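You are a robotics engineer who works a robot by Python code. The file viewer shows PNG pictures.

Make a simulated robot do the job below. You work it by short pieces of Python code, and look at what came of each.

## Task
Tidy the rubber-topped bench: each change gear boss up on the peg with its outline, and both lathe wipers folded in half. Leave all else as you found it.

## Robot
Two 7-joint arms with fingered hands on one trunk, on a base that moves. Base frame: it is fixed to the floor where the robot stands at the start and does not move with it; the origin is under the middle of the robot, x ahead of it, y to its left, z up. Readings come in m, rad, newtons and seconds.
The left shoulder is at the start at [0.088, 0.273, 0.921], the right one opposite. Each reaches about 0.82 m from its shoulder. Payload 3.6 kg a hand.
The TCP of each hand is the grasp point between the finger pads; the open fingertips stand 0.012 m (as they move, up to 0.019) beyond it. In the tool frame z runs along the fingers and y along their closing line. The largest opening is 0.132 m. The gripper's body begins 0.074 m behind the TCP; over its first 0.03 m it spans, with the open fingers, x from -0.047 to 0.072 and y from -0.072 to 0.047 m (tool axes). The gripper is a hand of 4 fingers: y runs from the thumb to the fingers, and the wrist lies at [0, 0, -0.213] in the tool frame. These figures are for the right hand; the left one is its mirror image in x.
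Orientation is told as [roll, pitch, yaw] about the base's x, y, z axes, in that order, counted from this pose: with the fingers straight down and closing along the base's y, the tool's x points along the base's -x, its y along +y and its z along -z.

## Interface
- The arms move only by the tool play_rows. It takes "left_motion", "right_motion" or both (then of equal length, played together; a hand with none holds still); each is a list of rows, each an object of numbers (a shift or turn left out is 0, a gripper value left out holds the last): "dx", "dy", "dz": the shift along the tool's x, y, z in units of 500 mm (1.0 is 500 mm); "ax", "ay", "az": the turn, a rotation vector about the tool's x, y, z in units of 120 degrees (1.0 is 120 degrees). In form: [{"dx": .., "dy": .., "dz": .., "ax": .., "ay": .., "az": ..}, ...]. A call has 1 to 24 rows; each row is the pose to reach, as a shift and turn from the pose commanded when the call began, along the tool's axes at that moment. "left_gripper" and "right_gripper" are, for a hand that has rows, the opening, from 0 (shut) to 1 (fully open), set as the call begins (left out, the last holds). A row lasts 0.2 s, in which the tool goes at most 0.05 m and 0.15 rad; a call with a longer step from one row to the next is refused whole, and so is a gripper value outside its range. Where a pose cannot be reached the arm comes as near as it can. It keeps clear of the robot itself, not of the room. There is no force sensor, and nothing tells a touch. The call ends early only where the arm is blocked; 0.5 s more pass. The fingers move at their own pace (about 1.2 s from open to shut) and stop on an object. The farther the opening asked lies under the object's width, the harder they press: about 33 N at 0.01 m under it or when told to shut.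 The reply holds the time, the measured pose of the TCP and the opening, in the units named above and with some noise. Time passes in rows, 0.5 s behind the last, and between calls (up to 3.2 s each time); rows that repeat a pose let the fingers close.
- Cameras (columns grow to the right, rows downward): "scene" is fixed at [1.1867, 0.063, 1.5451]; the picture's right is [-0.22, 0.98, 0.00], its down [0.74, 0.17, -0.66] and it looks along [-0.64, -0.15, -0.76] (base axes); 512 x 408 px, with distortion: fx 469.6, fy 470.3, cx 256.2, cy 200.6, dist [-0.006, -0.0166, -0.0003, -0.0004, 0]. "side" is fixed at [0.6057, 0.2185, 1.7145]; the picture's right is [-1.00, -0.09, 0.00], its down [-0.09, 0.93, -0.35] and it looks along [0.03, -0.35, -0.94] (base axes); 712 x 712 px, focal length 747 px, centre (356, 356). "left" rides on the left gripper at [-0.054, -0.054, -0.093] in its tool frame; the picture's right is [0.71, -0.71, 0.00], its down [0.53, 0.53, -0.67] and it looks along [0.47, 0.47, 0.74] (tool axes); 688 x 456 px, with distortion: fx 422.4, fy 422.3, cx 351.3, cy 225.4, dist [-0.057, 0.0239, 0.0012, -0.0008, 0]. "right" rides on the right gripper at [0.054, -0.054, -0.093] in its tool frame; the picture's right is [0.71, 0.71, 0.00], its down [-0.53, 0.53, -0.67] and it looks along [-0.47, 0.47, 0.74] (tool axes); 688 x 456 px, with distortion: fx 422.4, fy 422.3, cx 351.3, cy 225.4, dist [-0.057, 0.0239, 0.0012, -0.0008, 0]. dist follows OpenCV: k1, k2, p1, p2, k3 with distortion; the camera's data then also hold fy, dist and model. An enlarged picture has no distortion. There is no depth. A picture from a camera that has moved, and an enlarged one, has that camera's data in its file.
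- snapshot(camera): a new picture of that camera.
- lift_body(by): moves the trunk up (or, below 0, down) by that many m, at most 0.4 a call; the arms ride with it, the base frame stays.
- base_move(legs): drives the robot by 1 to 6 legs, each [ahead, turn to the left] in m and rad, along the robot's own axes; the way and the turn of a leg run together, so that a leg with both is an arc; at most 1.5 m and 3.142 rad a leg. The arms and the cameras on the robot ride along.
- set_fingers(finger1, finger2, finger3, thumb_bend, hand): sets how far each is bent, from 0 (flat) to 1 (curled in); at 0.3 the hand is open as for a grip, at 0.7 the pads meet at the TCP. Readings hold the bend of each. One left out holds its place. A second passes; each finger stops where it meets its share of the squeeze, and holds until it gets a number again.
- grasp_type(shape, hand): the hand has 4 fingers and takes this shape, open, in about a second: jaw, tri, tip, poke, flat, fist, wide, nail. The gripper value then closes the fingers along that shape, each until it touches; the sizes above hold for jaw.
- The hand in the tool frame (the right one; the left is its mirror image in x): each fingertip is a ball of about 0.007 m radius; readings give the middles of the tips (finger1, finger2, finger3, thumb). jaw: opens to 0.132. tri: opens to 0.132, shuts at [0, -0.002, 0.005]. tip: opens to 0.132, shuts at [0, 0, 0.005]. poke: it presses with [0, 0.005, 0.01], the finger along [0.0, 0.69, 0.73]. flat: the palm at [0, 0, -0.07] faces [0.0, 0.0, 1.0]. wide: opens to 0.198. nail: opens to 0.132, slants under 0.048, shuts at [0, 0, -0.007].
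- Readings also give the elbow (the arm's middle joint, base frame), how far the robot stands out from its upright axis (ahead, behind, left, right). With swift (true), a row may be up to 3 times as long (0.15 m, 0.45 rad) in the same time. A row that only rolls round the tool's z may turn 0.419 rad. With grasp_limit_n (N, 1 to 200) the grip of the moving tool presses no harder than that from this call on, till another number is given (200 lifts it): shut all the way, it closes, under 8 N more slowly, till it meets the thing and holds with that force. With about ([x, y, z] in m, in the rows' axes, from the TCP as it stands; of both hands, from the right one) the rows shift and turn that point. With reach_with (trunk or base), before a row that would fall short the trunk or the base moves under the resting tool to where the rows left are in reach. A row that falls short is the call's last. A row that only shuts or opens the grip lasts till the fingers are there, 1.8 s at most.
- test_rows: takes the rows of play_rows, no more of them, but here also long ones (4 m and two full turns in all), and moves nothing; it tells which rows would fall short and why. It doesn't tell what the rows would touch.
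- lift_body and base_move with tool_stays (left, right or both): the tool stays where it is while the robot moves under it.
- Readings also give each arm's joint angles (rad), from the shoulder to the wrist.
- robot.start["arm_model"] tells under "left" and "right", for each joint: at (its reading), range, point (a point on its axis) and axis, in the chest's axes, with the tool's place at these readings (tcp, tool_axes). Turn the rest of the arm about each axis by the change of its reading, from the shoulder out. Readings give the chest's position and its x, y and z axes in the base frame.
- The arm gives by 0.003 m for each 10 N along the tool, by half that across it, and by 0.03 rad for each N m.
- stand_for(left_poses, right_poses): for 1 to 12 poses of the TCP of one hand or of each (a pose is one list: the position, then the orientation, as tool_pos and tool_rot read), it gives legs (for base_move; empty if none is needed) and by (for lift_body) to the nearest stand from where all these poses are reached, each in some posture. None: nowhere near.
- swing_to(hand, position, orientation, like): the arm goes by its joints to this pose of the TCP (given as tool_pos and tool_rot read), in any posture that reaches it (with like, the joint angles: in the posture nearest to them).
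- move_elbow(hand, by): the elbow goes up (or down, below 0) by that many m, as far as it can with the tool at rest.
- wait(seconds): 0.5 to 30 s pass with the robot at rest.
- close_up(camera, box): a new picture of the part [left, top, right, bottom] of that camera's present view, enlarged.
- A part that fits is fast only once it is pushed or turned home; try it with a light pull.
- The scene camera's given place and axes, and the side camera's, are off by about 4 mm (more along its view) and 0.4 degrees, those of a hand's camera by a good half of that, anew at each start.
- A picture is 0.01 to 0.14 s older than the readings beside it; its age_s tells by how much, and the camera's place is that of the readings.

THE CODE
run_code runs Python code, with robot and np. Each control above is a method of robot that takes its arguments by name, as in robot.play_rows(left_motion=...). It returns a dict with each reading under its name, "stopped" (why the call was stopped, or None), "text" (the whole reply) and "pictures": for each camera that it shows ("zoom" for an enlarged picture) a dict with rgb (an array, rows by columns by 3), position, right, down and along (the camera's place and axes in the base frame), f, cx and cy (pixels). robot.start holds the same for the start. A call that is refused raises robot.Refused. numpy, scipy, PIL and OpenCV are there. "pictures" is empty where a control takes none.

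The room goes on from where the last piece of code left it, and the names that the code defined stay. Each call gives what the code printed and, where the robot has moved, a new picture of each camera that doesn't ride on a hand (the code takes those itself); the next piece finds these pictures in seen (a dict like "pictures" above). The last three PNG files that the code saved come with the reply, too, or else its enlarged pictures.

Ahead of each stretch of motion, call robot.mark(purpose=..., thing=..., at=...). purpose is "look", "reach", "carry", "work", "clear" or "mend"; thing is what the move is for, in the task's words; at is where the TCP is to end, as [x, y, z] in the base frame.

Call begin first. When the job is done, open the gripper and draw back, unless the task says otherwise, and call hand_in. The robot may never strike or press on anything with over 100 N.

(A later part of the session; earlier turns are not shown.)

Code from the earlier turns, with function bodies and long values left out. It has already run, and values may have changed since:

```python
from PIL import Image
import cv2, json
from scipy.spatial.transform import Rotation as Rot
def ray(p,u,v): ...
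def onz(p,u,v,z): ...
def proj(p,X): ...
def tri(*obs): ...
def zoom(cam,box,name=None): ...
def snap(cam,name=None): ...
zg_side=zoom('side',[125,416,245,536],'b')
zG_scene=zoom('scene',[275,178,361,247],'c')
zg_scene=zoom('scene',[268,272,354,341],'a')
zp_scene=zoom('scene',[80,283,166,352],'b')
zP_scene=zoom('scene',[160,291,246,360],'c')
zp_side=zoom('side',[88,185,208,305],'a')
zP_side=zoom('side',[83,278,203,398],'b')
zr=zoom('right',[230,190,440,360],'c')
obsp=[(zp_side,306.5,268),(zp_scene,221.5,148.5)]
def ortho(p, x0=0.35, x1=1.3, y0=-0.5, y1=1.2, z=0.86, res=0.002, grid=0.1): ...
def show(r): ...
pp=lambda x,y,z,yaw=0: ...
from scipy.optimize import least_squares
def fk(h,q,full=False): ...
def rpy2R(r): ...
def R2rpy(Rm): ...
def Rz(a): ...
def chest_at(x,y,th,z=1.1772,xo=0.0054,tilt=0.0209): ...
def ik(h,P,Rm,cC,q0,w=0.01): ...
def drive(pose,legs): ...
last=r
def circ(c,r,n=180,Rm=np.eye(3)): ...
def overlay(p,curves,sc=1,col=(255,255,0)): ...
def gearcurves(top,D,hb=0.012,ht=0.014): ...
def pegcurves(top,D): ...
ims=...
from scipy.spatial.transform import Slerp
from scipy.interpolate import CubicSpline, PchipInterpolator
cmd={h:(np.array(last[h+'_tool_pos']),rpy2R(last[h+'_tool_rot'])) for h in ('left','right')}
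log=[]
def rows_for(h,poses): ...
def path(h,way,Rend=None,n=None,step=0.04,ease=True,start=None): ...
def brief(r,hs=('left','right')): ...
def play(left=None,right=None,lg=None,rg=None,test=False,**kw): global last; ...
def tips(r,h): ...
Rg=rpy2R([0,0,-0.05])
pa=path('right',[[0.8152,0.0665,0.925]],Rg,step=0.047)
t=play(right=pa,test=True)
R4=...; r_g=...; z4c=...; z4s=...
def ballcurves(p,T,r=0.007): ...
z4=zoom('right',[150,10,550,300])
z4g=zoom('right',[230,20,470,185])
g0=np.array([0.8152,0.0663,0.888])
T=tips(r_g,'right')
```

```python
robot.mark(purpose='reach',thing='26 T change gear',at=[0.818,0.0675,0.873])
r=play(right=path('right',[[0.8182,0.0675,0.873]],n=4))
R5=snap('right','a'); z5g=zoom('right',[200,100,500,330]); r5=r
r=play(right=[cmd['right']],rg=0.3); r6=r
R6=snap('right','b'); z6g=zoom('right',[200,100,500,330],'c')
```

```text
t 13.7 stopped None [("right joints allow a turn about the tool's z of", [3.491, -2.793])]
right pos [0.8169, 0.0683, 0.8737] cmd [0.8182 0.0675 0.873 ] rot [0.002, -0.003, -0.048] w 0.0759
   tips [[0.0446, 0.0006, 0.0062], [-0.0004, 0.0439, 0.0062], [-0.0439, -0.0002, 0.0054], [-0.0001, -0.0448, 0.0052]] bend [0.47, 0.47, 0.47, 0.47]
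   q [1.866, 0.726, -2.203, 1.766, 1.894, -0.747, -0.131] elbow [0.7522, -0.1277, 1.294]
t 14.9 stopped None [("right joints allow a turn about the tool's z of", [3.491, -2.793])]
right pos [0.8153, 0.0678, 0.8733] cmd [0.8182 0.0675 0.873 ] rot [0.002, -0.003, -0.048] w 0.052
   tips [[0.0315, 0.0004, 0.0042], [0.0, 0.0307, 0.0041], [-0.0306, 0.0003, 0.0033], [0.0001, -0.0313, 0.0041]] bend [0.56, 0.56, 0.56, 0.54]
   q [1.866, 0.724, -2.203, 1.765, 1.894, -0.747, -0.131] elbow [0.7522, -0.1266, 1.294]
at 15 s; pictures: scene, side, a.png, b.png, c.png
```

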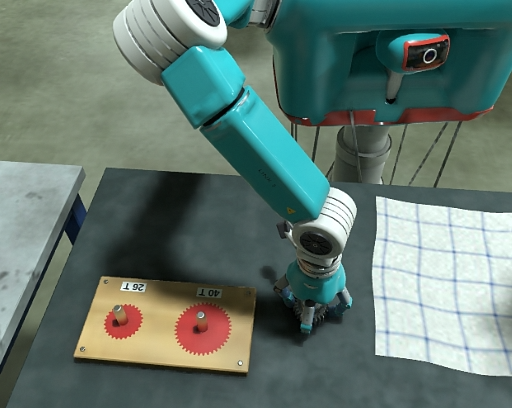

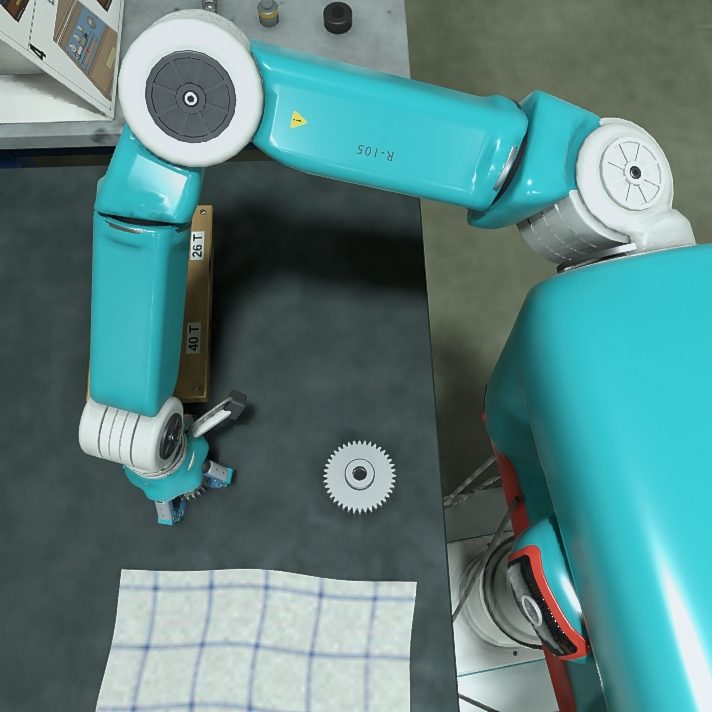

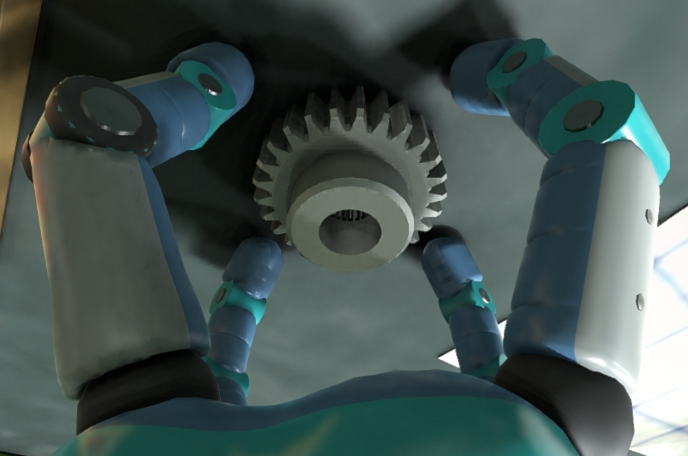

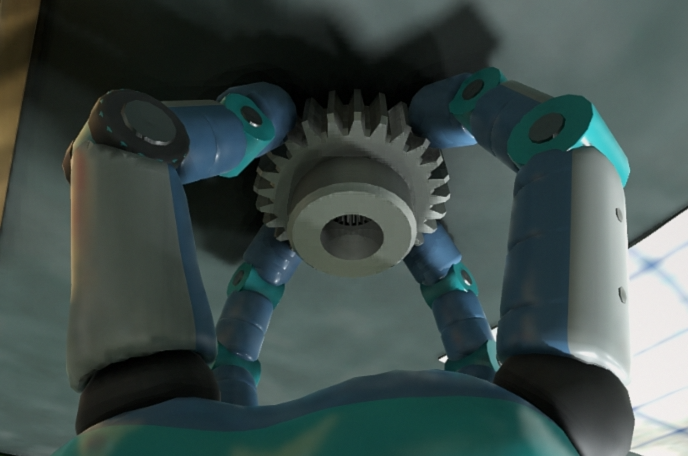

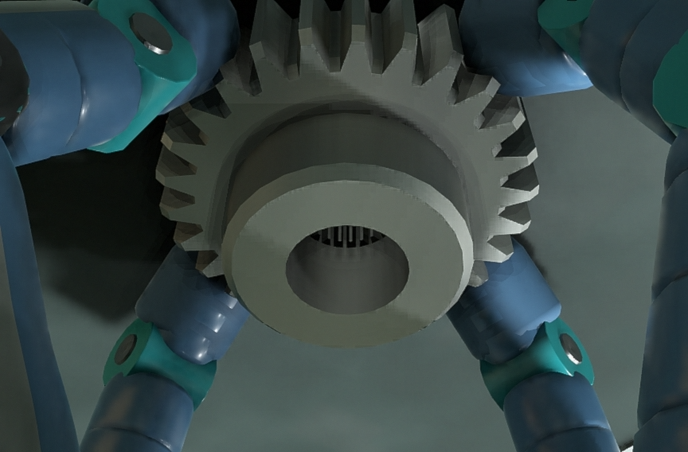

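```python
pa=path('right',[[0.819,0.064,0.925],[0.84,0.0,0.972],[0.885,-0.14,0.975],[0.9095,-0.2105,0.955]],step=0.04)
t=play(right=pa,test=True)
if t.startswith('every'):
    robot.mark(purpose='carry',thing='26 T change gear',at=[0.9095,-0.2105,0.893])
    r=play(right=pa);r7=r
    R7=snap('right','a'); z7g=zoom('right',[200,100,500,330]); z7s=zoom('side',[70,150,210,290],'b'); z7c=zoom('scene',[50,245,170,350],'c')
```

```text
every row is in reach
right fingertips at the last pose, as now bent (base frame): [[0.878, -0.209, 0.952], [0.91, -0.179, 0.952], [0.94, -0.212, 0.952], [0.907, -0.241, 0.952]]
t 17.6 stopped None [("right joints allow a turn about the tool's z of", [4.014, -2.094])]
right pos [0.9094, -0.209, 0.9573] cmd [ 0.9095 -0.2105  0.955 ] rot [0.004, -0.001, -0.048] w 0.0517
   tips [[0.0315, 0.0004, 0.0042], [0.0, 0.0307, 0.0041], [-0.0306, 0.0003, 0.0033], [0.0001, -0.0313, 0.0041]] bend [0.56, 0.56, 0.56, 0.54]
   q [1.778, 1.421, -2.117, 1.58, 1.967, -1.084, -0.958] elbow [0.6718, -0.3272, 1.295]
at 18 s; pictures: scene, side, a.png, b.png, c.png
```

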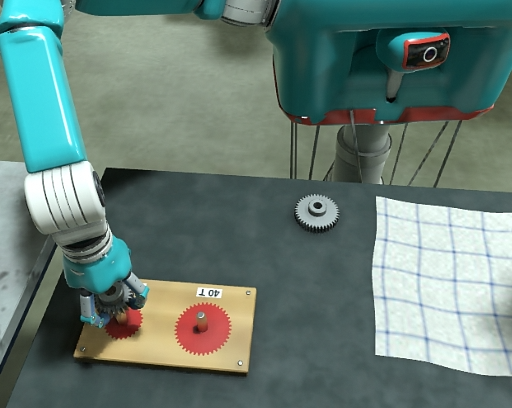

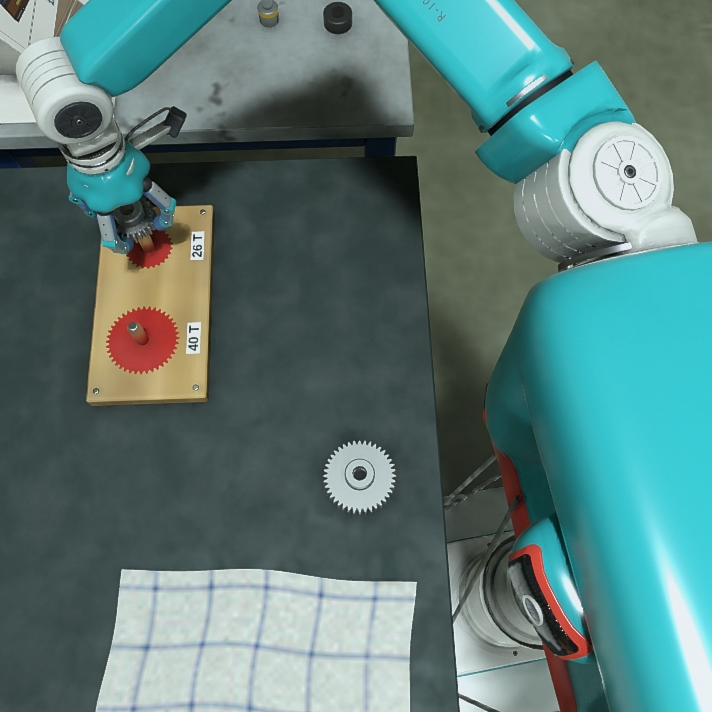

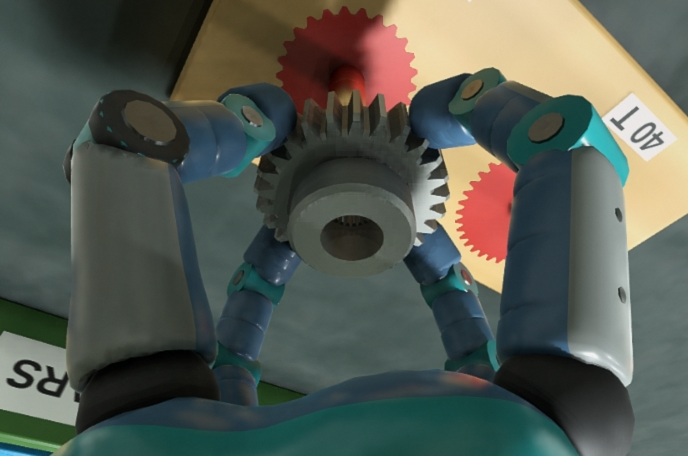

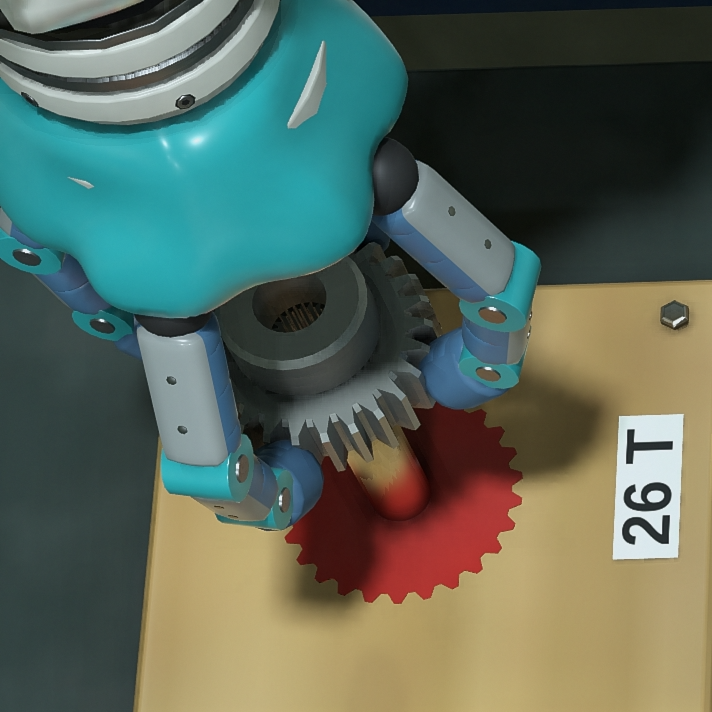

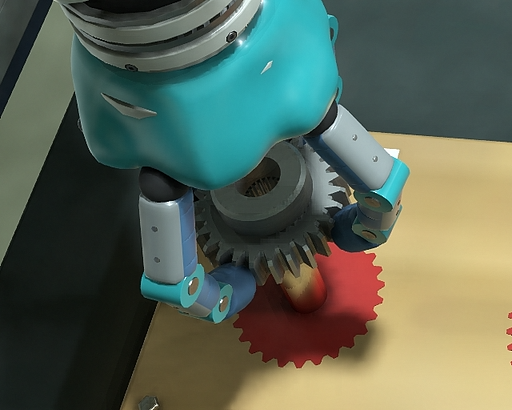

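```python
z7s2=zoom('side',[97,180,167,250]); z7c2=zoom('scene',[85,265,150,325]); z7p=zoom('right',[255,0,435,120])
Image.fromarray(z7s2['rgb']).save('a.png');Image.fromarray(overlay(z7c2,[],sc=2)).save('b.png');Image.fromarray(np.vstack([z7p['rgb'],z7g['rgb']])).save('c.png')
print(z7p['rgb'].shape,z7s2['f'],z7c2['f'])
```

```text
(452, 688, 3) 7599.2 3196.6
at 18 s; pictures: a.png, b.png, c.png
```

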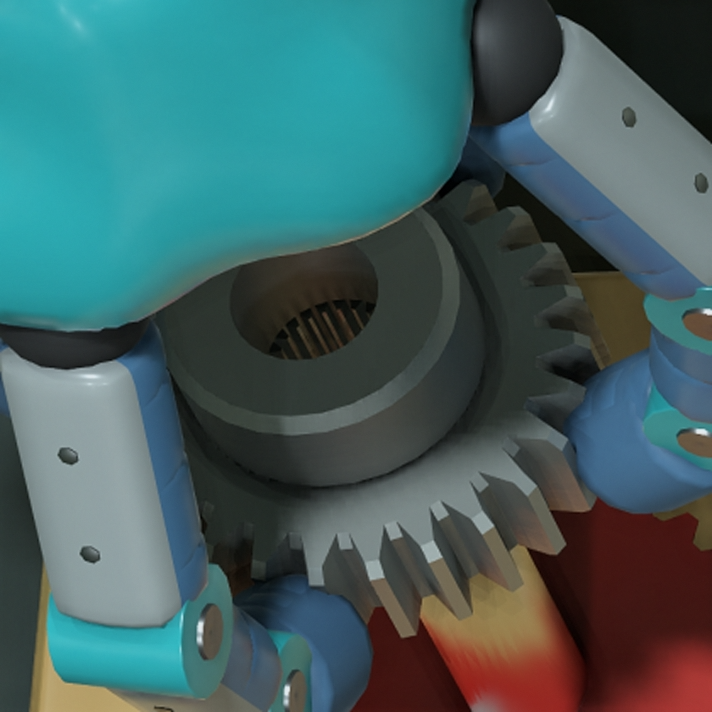

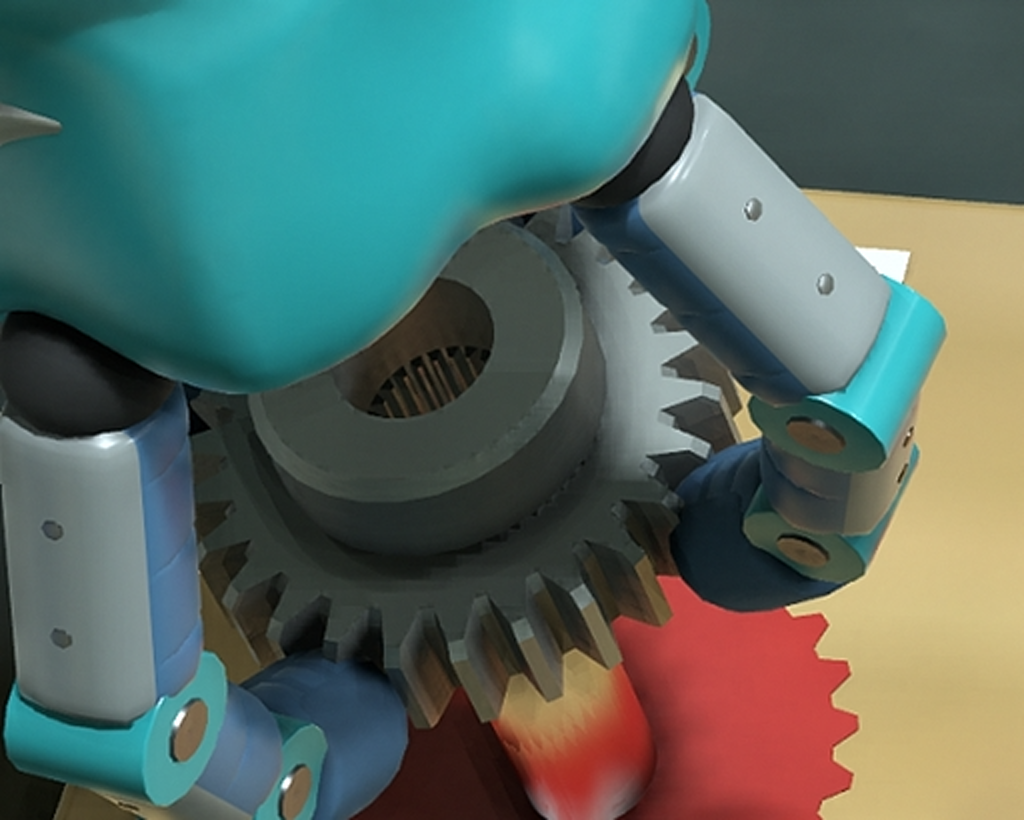

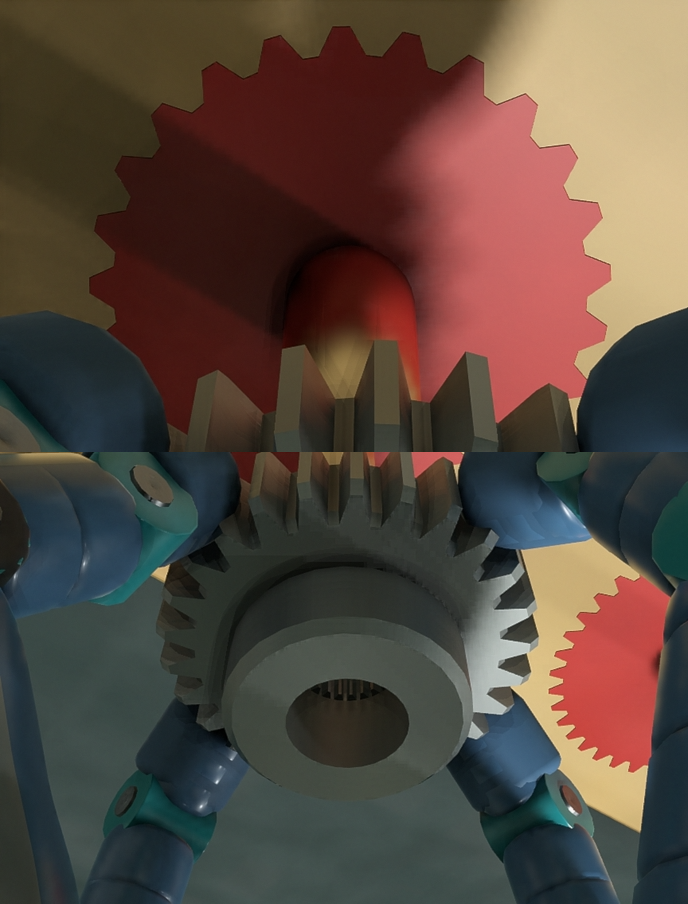

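```python
def fitcirc(p,uv,z):
    X=np.array([onz(p,u,v,z) for u,v in uv])[:,:2]
    s=least_squares(lambda a:np.linalg.norm(X-a[:2],axis=1)-a[2],np.r_[X.mean(0),0.02]);return s.x,np.abs(s.fun).max()
bs=[(230.5,305),(245,341),(275,357),(300,359),(340,347),(368,320),(378,290),(372,260),(237,275)]
bc=[(u/2-.25,v/2-.25) for u,v in [(332,372),(345,402),(390,419),(440,408),(478,376),(494,333),(484,298),(445,279)]]
for z in (0.966,0.968,0.970,0.972): print(z,fitcirc(z7s2,bs,z),fitcirc(z7c2,bc,z))
cs=fitcirc(z7s2,bs,0.969)[0];cc=fitcirc(z7c2,bc,0.969)[0]
B,_=tri((z7s2,*proj(z7s2,[cs[0],cs[1],.969])[0]),(z7c2,*proj(z7c2,[cc[0],cc[1],.969])[0]));print('bore',B,_,'peg',tri(*obsp))
ot=[(95,222),(89.5,284),(119,162),(158,107),(209,64),(273,36),(343,26),(412,33),(477,58),(532,99),(574,150),(601,210),(610.5,271),(607,330)]
for z in (0.875,0.877,0.879,0.881): print(z,fitcirc(z7p,ot,z))
hb=[(286,270),(409,270),(347,226),(347,315),(303,238),(392,238),(303,301),(392,301)]
for z in (0.966,0.968,0.970,0.972): print(z,fitcirc(z7g,hb,z))
# outline radius and bore radius from the fixed cameras
os_=[(219,389),(503,347),(365,246),(357,497),(246,304),(479,432),(293,486),(457,271)]
print(fitcirc(zp_side,os_,0.879))
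print(fitcirc(zg_side,[(290,336),(378,329),(337,289),(331,376)],0.888))
```

```text
0.966 (array([ 0.9111, -0.215 ,  0.0084]), np.float64(0.00016049823300414053)) (array([ 0.9047, -0.2111,  0.0083]), np.float64(0.00021127313381090126))
0.968 (array([ 0.9103, -0.2139,  0.0084]), np.float64(0.0001600693798499541)) (array([ 0.9056, -0.2101,  0.0083]), np.float64(0.000210543473629499))
0.97 (array([ 0.9094, -0.2127,  0.0083]), np.float64(0.0001596405267140326)) (array([ 0.9066, -0.2092,  0.0082]), np.float64(0.00020981381344756765))
0.972 (array([ 0.9086, -0.2116,  0.0083]), np.float64(0.00015921167355777317)) (array([ 0.9076, -0.2082,  0.0082]), np.float64(0.00020908415327231672))
bore [ 0.9079 -0.2091  0.9735] [0.0014037225866400291, 0.0014037225866399524] peg (array([ 0.9078, -0.2112,  0.9219]), [0.001491397191072485, 0.0014913971910725243])
0.875 (array([ 0.9082, -0.2131,  0.0303]), np.float64(8.521138565471473e-05))
0.877 (array([ 0.9076, -0.2136,  0.0299]), np.float64(8.423698442785663e-05))
0.879 (array([ 0.9069, -0.2142,  0.0296]), np.float64(8.326258321041113e-05))
0.881 (array([ 0.9063, -0.2148,  0.0292]), np.float64(8.228818198387916e-05))
0.966 (array([ 0.9113, -0.2078,  0.0088]), np.float64(0.00013179357505576153))
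0.968 (array([ 0.9098, -0.2091,  0.0086]), np.float64(0.0001286518925369233))
0.97 (array([ 0.9084, -0.2104,  0.0084]), np.float64(0.00012551021002164646))
0.972 (array([ 0.907 , -0.2117,  0.0082]), np.float64(0.000122368527510271))
(array([ 0.9079, -0.2131,  0.0302]), np.float64(0.0003524846360890392))
(array([0.8154, 0.0675, 0.0083]), np.float64(2.845878826282164e-06))
at 18 s; pictures: none, as the robot has not moved
```

```python
robot.mark(purpose='carry',thing='26 T change gear',at=[0.9093,-0.2129,0.889])
xy=[0.9093,-0.2129]
def shiftpx(a,b,box):
    l,t,r_,b_=box
    f=lambda p:cv2.Canny(cv2.GaussianBlur(cv2.normalize(cv2.cvtColor(p['rgb'],cv2.COLOR_RGB2GRAY)[t:b_,l:r_],None,0,255,cv2.NORM_MINMAX),(3,3),0),30,80).astype('f4')
    return cv2.phaseCorrelate(cv2.GaussianBlur(f(a),(5,5),0),cv2.GaussianBlur(f(b),(5,5),0))
r=play(right=[(np.array(xy+[z]),Rg) for z in (0.946,0.938,0.931,0.925,0.920)])
R8=snap('right','a'); sh=shiftpx(R7,R8,(270,110,430,280));print(sh)
if r['stopped'] is None and r['right_tool_pos'][2]<0.9235 and np.hypot(*sh[0])<4:
    r=play(right=[(np.array(xy+[z]),Rg) for z in (0.911,0.902,0.895,0.891,0.889)])
    R9=snap('right','b');print(shiftpx(R7,R9,(270,110,430,280)))
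    z9s=zoom('side',[80,170,210,300],'c')
```

```text
t 19.0 stopped None [("right joints allow a turn about the tool's z of", [4.014, -2.094])]
right pos [0.9094, -0.2133, 0.9223] cmd [ 0.9093 -0.2129  0.92  ] rot [0.002, -0.003, -0.048] w 0.0517
   tips [[0.0315, 0.0004, 0.0042], [0.0, 0.0307, 0.0041], [-0.0306, 0.0003, 0.0033], [0.0001, -0.0313, 0.0041]] bend [0.56, 0.56, 0.56, 0.54]
   q [1.696, 1.391, -2.114, 1.566, 1.946, -1.005, -0.955] elbow [0.6808, -0.3264, 1.2806]
((0.005314260729505804, 0.06541014781085153), 0.7606500271956126)
t 20.2 stopped None [("right joints allow a turn about the tool's z of", [4.014, -2.094])]
right pos [0.909, -0.2133, 0.8929] cmd [ 0.9093 -0.2129  0.889 ] rot [0.002, -0.003, -0.048] w 0.0516
   tips [[0.0315, 0.0004, 0.0042], [0.0, 0.0307, 0.0041], [-0.0306, 0.0003, 0.0033], [0.0001, -0.0313, 0.0041]] bend [0.56, 0.56, 0.56, 0.54]
   q [1.621, 1.354, -2.107, 1.538, 1.936, -0.944, -0.955] elbow [0.6921, -0.3203, 1.2674]
((0.20058547959398254, 0.4123785312452384), 0.5621696556939019)
at 20 s; pictures: scene, side, a.png, b.png, c.png
```

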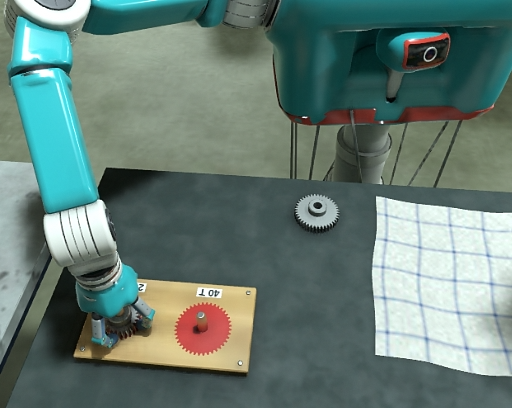

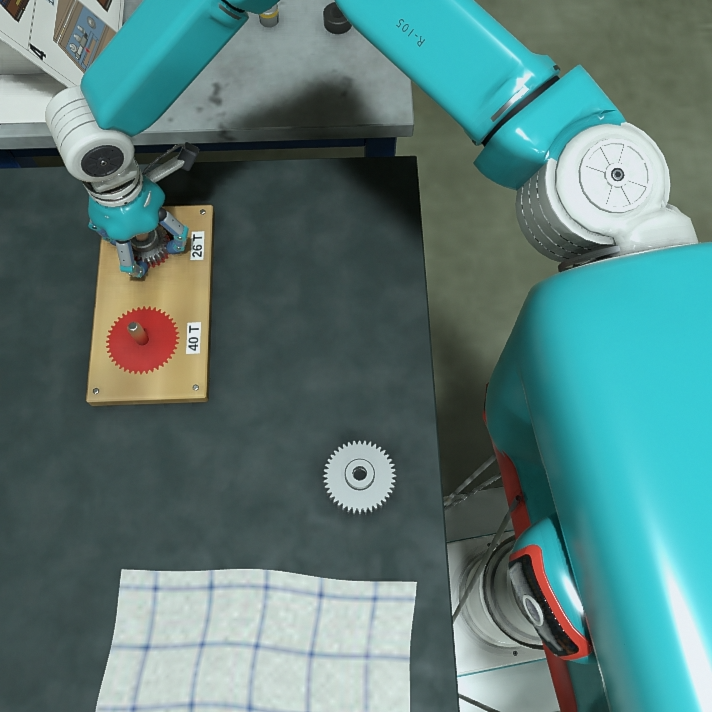

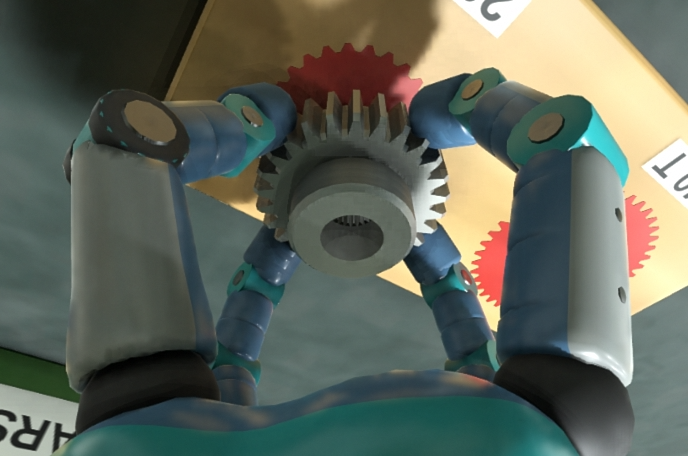

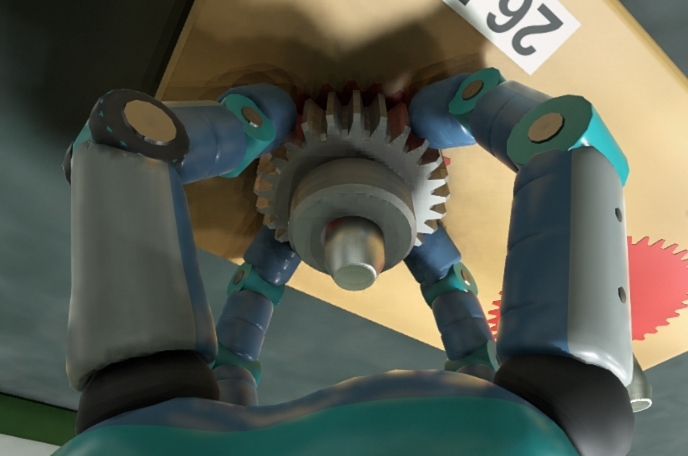

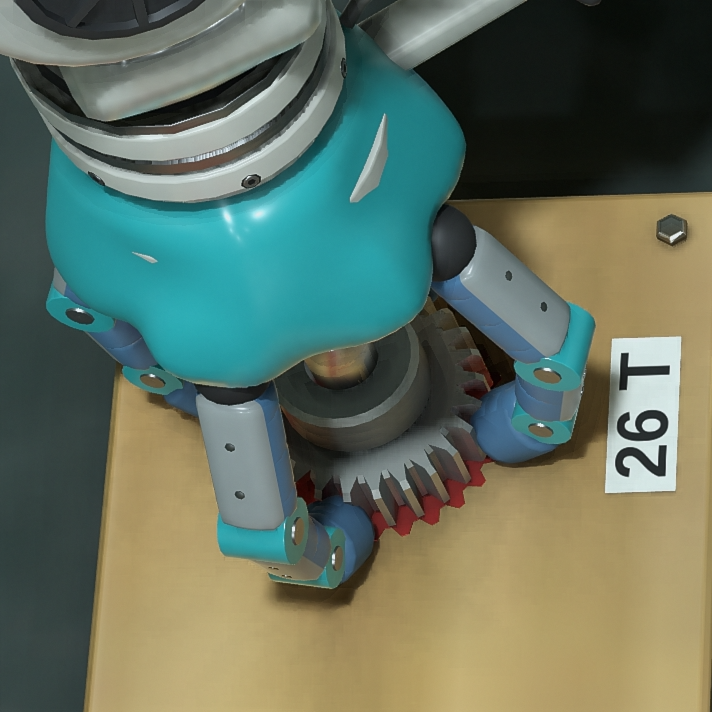

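```python
pa=path('right',[[0.909,-0.212,0.93],[0.87,-0.185,0.968],[0.70,-0.04,0.965],[0.619,0.0495,0.92]],step=0.045)
t=play(right=pa,test=True)
if t.startswith('every'):
    robot.mark(purpose='clear',thing='26 T change gear',at=[0.909,-0.212,0.93])
    r=play(right=[cmd['right']],rg=0.56)
    R10=snap('right')
    robot.mark(purpose='reach',thing='40 T change gear',at=[0.619,0.0495,0.873])
    r=play(right=pa,rg=0.8); r11=r
    R11=snap('right','a'); z11=zoom('right',[220,10,480,200],'b'); z11s=zoom('side',[88,185,208,305],'c'); z11c=zoom('scene',[80,283,166,352])
```

```text
every row is in reach
right fingertips at the last pose, as now bent (base frame): [[0.587, 0.052, 0.917], [0.62, 0.081, 0.917], [0.649, 0.048, 0.917], [0.617, 0.019, 0.917]]
t 21.7 stopped None [("right joints allow a turn about the tool's z of", [4.014, -2.094])]
right pos [0.909, -0.213, 0.8933] cmd [ 0.9093 -0.2129  0.889 ] rot [0.004, -0.003, -0.048] w 0.0764
   tips [[0.0491, 0.0002, 0.0055], [-0.0001, 0.0434, 0.0043], [-0.0468, -0.0003, 0.0047], [-0.0004, -0.043, 0.0043]] bend [0.45, 0.48, 0.45, 0.48]
   q [1.621, 1.354, -2.105, 1.538, 1.937, -0.944, -0.956] elbow [0.6921, -0.3203, 1.2674]
t 24.6 stopped None [("right joints allow a turn about the tool's z of", [2.269, -5.585])]
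right pos [0.6169, 0.0505, 0.921] cmd [0.619  0.0495 0.92  ] rot [0.002, -0.003, -0.048] w 0.1039
   tips [[0.0595, 0.0002, 0.0051], [-0.0004, 0.0593, 0.0048], [-0.0601, 0.0004, 0.0051], [0.0001, -0.0591, 0.0043]] bend [0.38, 0.38, 0.38, 0.39]
   q [1.89, 0.778, -1.97, 2.482, 1.388, -0.93, 0.78] elbow [0.7434, -0.1405, 1.3122]
at 25 s; pictures: scene, side, a.png, b.png, c.png
```

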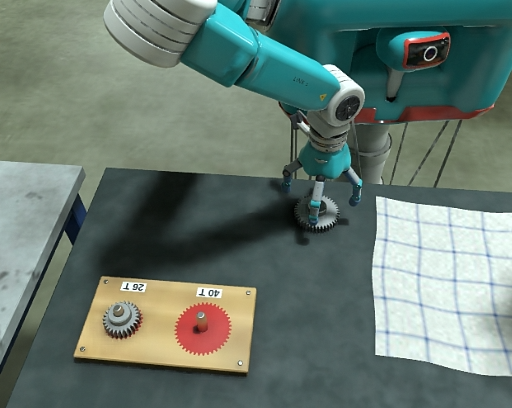

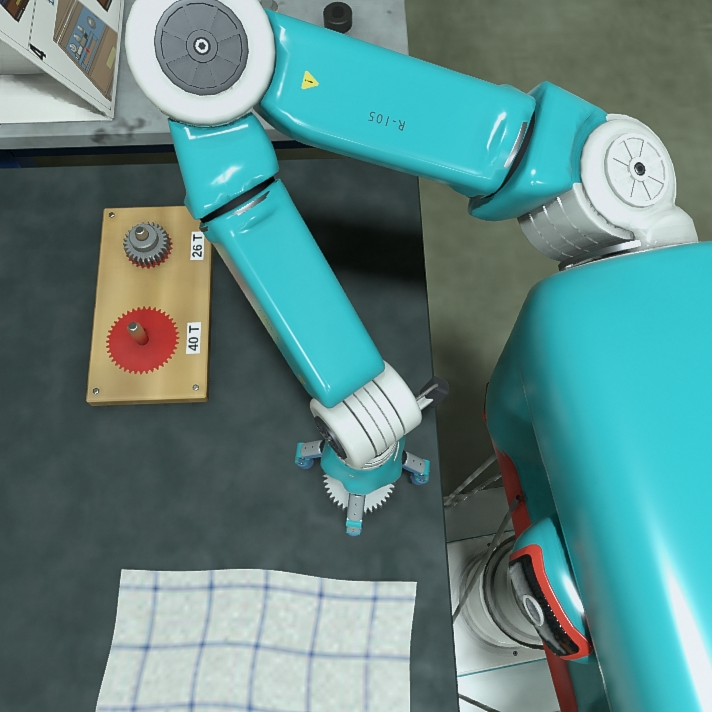

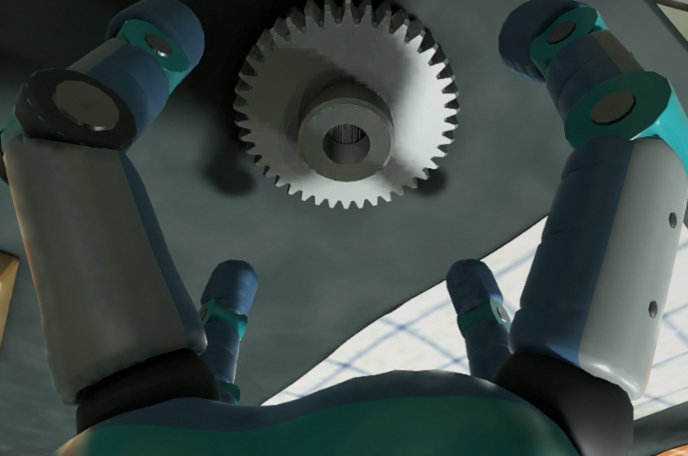

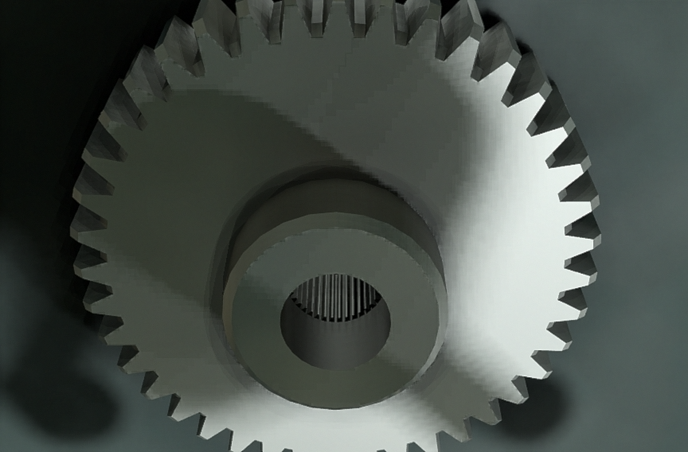

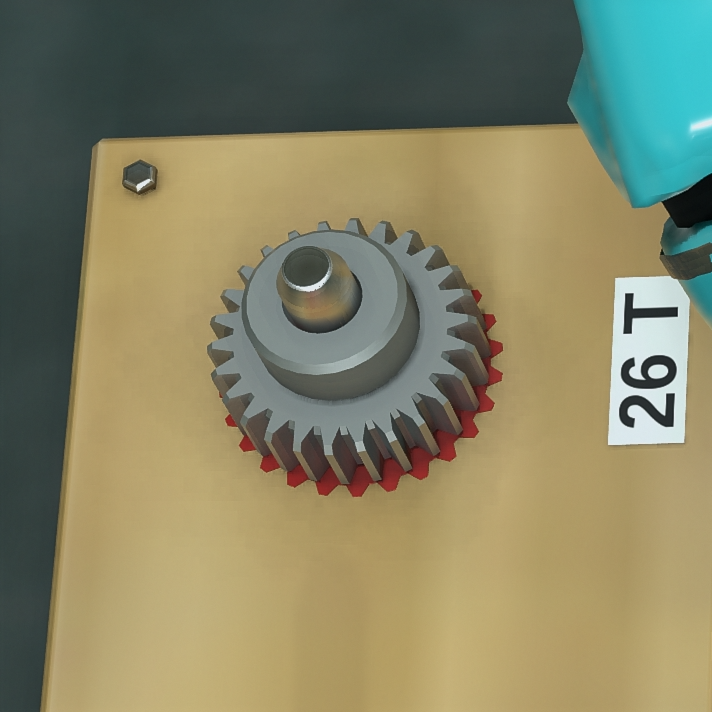

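```python
zs=zoom('side',[118,214,178,274]);zc=zoom('scene',[95,296,150,342])
cur=lambda p,top:[circ(top-[0,0,0.043-0.028],0.00835),circ(top-[0,0,0.043-0.016],0.017),circ(top-[0,0,0.043],0.0275),circ(top-[0,0,0.043],0.030)]
Image.fromarray(overlay(zs,cur(zs,onz(zp_side,306.5,268,0.9219)),sc=1.3)).save('a.png')
Image.fromarray(overlay(zc,cur(zc,onz(zp_scene,221.5,148.5,0.9219)),sc=2)).save('b.png')
hb=[(280.5,320),(391,320),(335.5,273),(335.5,370)]
for z in (0.884,0.886,0.888): print(z,fitcirc(z11,hb,z))
print(r11['right_tool_pos'])
Image.fromarray(np.vstack([R9['rgb'],R10['rgb']])).save('c.png')
```

```text
0.884 (array([0.6204, 0.0509, 0.0084]), np.float64(4.2472138269420215e-05))
0.886 (array([0.6195, 0.0501, 0.0083]), np.float64(4.1816197904364846e-05))
0.888 (array([0.6186, 0.0493, 0.0082]), np.float64(4.116025753281641e-05))
[0.6169, 0.0505, 0.921]
at 25 s; pictures: a.png, b.png, c.png
```

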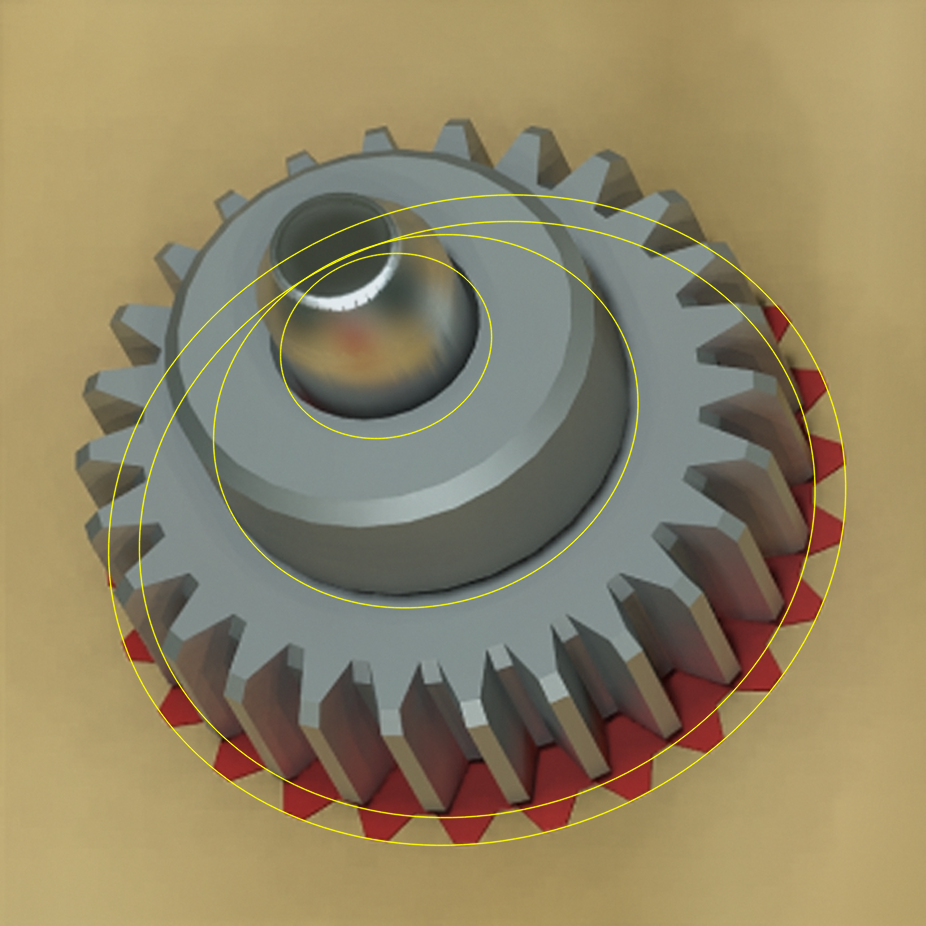

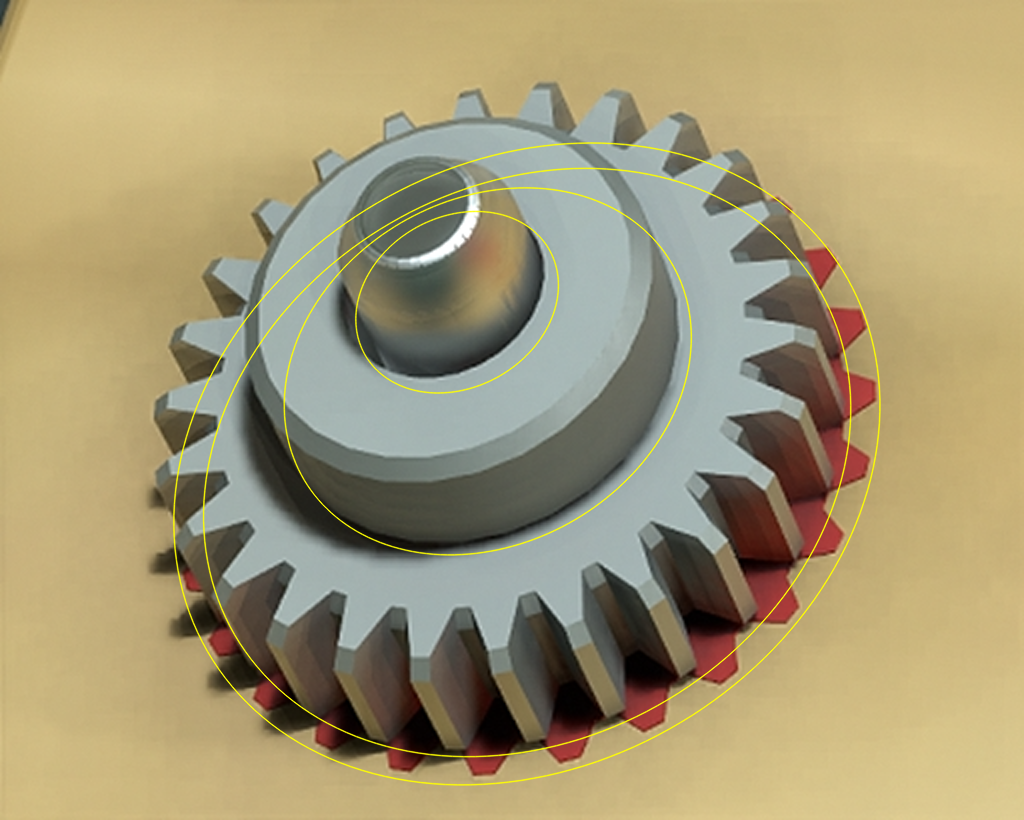

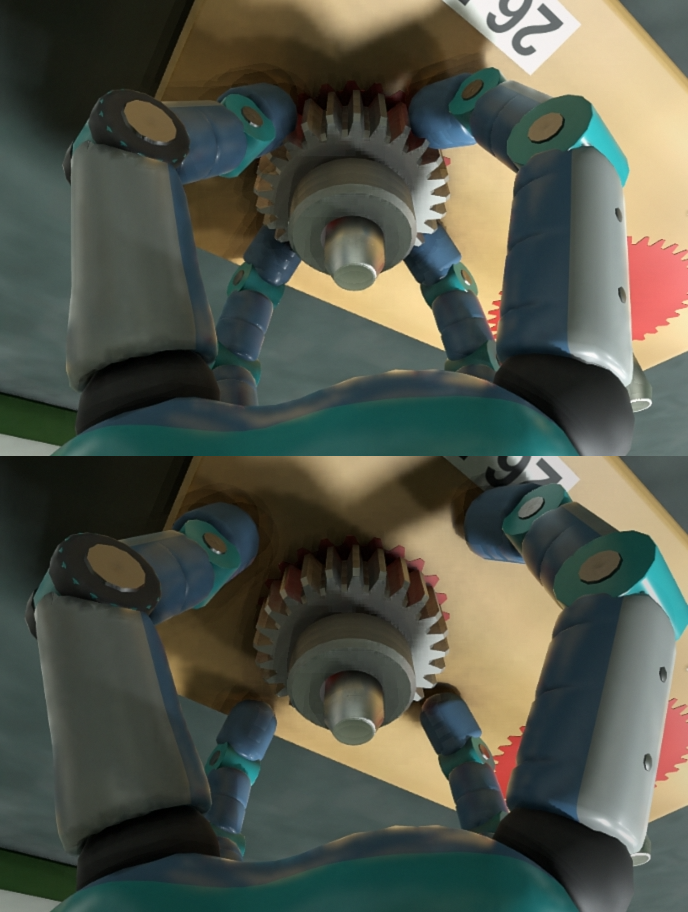

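```python
robot.mark(purpose='reach',thing='40 T change gear',at=[0.6225,0.0507,0.873])
r=play(right=path('right',[[0.6225,0.0507,0.873]],n=4))
R12=snap('right','a')
r=play(right=[cmd['right']],rg=0.48); r13=r
R13=snap('right','b')
```

```text
t 25.8 stopped None [("right joints allow a turn about the tool's z of", [2.269, -3.665])]
right pos [0.6216, 0.0508, 0.874] cmd [0.6225 0.0507 0.873 ] rot [0.002, -0.003, -0.048] w 0.1039
   tips [[0.0595, 0.0002, 0.0051], [-0.0004, 0.0593, 0.0048], [-0.0601, 0.0004, 0.0051], [0.0001, -0.0591, 0.0043]] bend [0.38, 0.38, 0.38, 0.39]
   q [1.763, 0.712, -2.028, 2.416, 1.22, -0.929, 0.833] elbow [0.7577, -0.1292, 1.2699]
t 26.9 stopped None [("right joints allow a turn about the tool's z of", [2.269, -3.665])]
right pos [0.6216, 0.0512, 0.8737] cmd [0.6225 0.0507 0.873 ] rot [0.002, -0.003, -0.05] w 0.075
   tips [[0.0455, -0.0001, 0.0051], [-0.0007, 0.0422, 0.0051], [-0.0425, 0.0001, 0.0049], [0.0002, -0.0455, 0.0045]] bend [0.47, 0.48, 0.48, 0.47]
   q [1.761, 0.712, -2.028, 2.414, 1.218, -0.929, 0.836] elbow [0.7593, -0.1303, 1.2652]
at 27 s; pictures: scene, side, a.png, b.png
```

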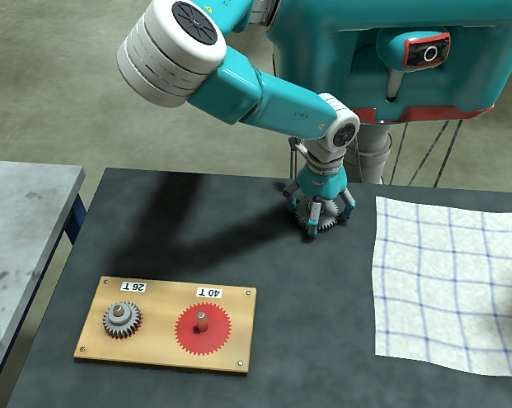

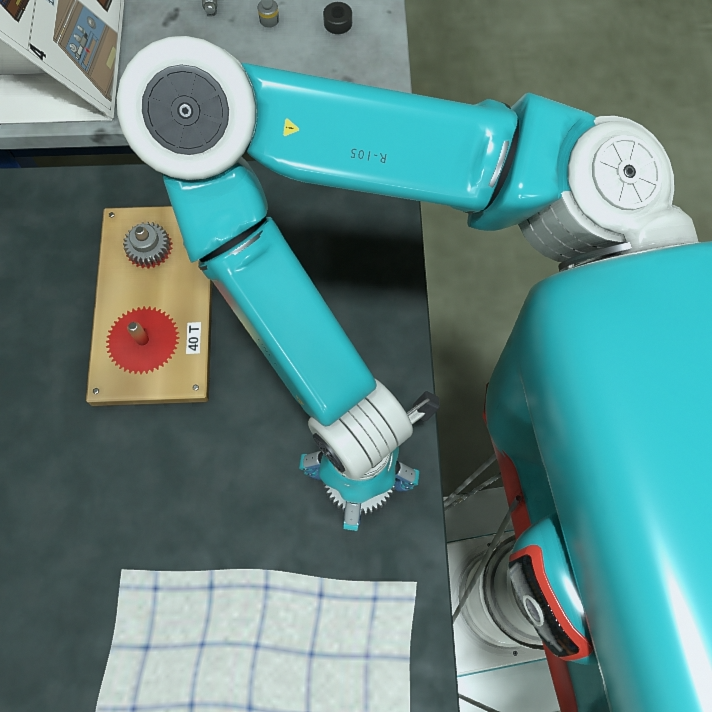

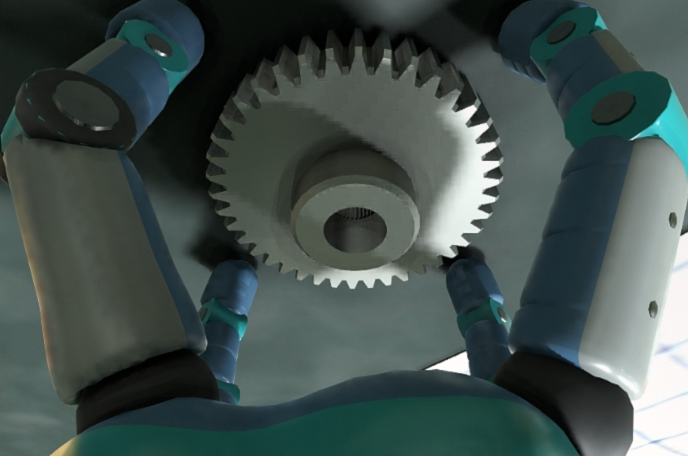

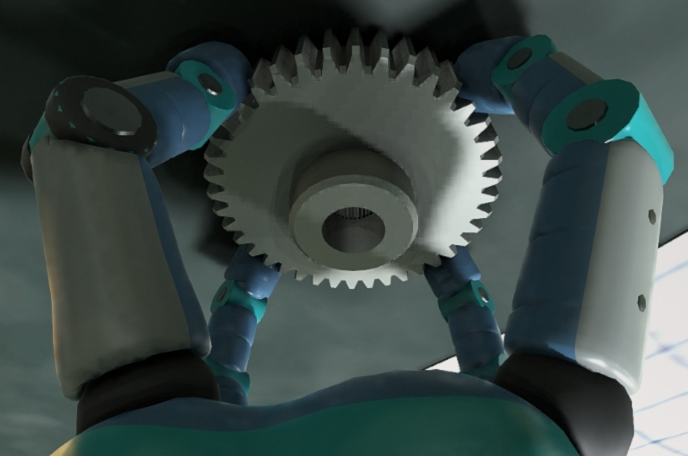

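```python
pa=path('right',[[0.628,0.048,0.915],[0.70,0.01,0.962],[0.82,-0.052,0.968],[0.8944,-0.0878,0.955]],step=0.04)
t=play(right=pa,test=True)
if t.startswith('every'):
    robot.mark(purpose='carry',thing='40 T change gear',at=[0.8944,-0.0878,0.891])
    r=play(right=pa);r14=r
    R14=snap('right','a'); z14g=zoom('right',[200,100,500,330]); z14s=zoom('side',[75,260,175,360],'b'); z14c=zoom('scene',[155,265,245,345]); Image.fromarray(overlay(z14c,[],sc=2)).save('c.png')
```

```text
every row is in reach
right fingertips at the last pose, as now bent (base frame): [[0.849, -0.085, 0.951], [0.896, -0.045, 0.951], [0.937, -0.09, 0.951], [0.891, -0.132, 0.951]]
t 29.6 stopped None [("right joints allow a turn about the tool's z of", [3.84, -2.443])]
right pos [0.8939, -0.0887, 0.9571] cmd [ 0.8944 -0.0878  0.955 ] rot [0.001, 0.0, -0.048] w 0.0743
   tips [[0.0455, -0.0001, 0.0051], [-0.0007, 0.0422, 0.0051], [-0.0425, 0.0001, 0.0049], [0.0002, -0.0455, 0.0045]] bend [0.47, 0.48, 0.48, 0.47]
   q [1.798, 1.22, -2.028, 1.689, 1.918, -1.077, -0.62] elbow [0.7086, -0.2754, 1.298]
at 30 s; pictures: scene, side, a.png, b.png, c.png
```

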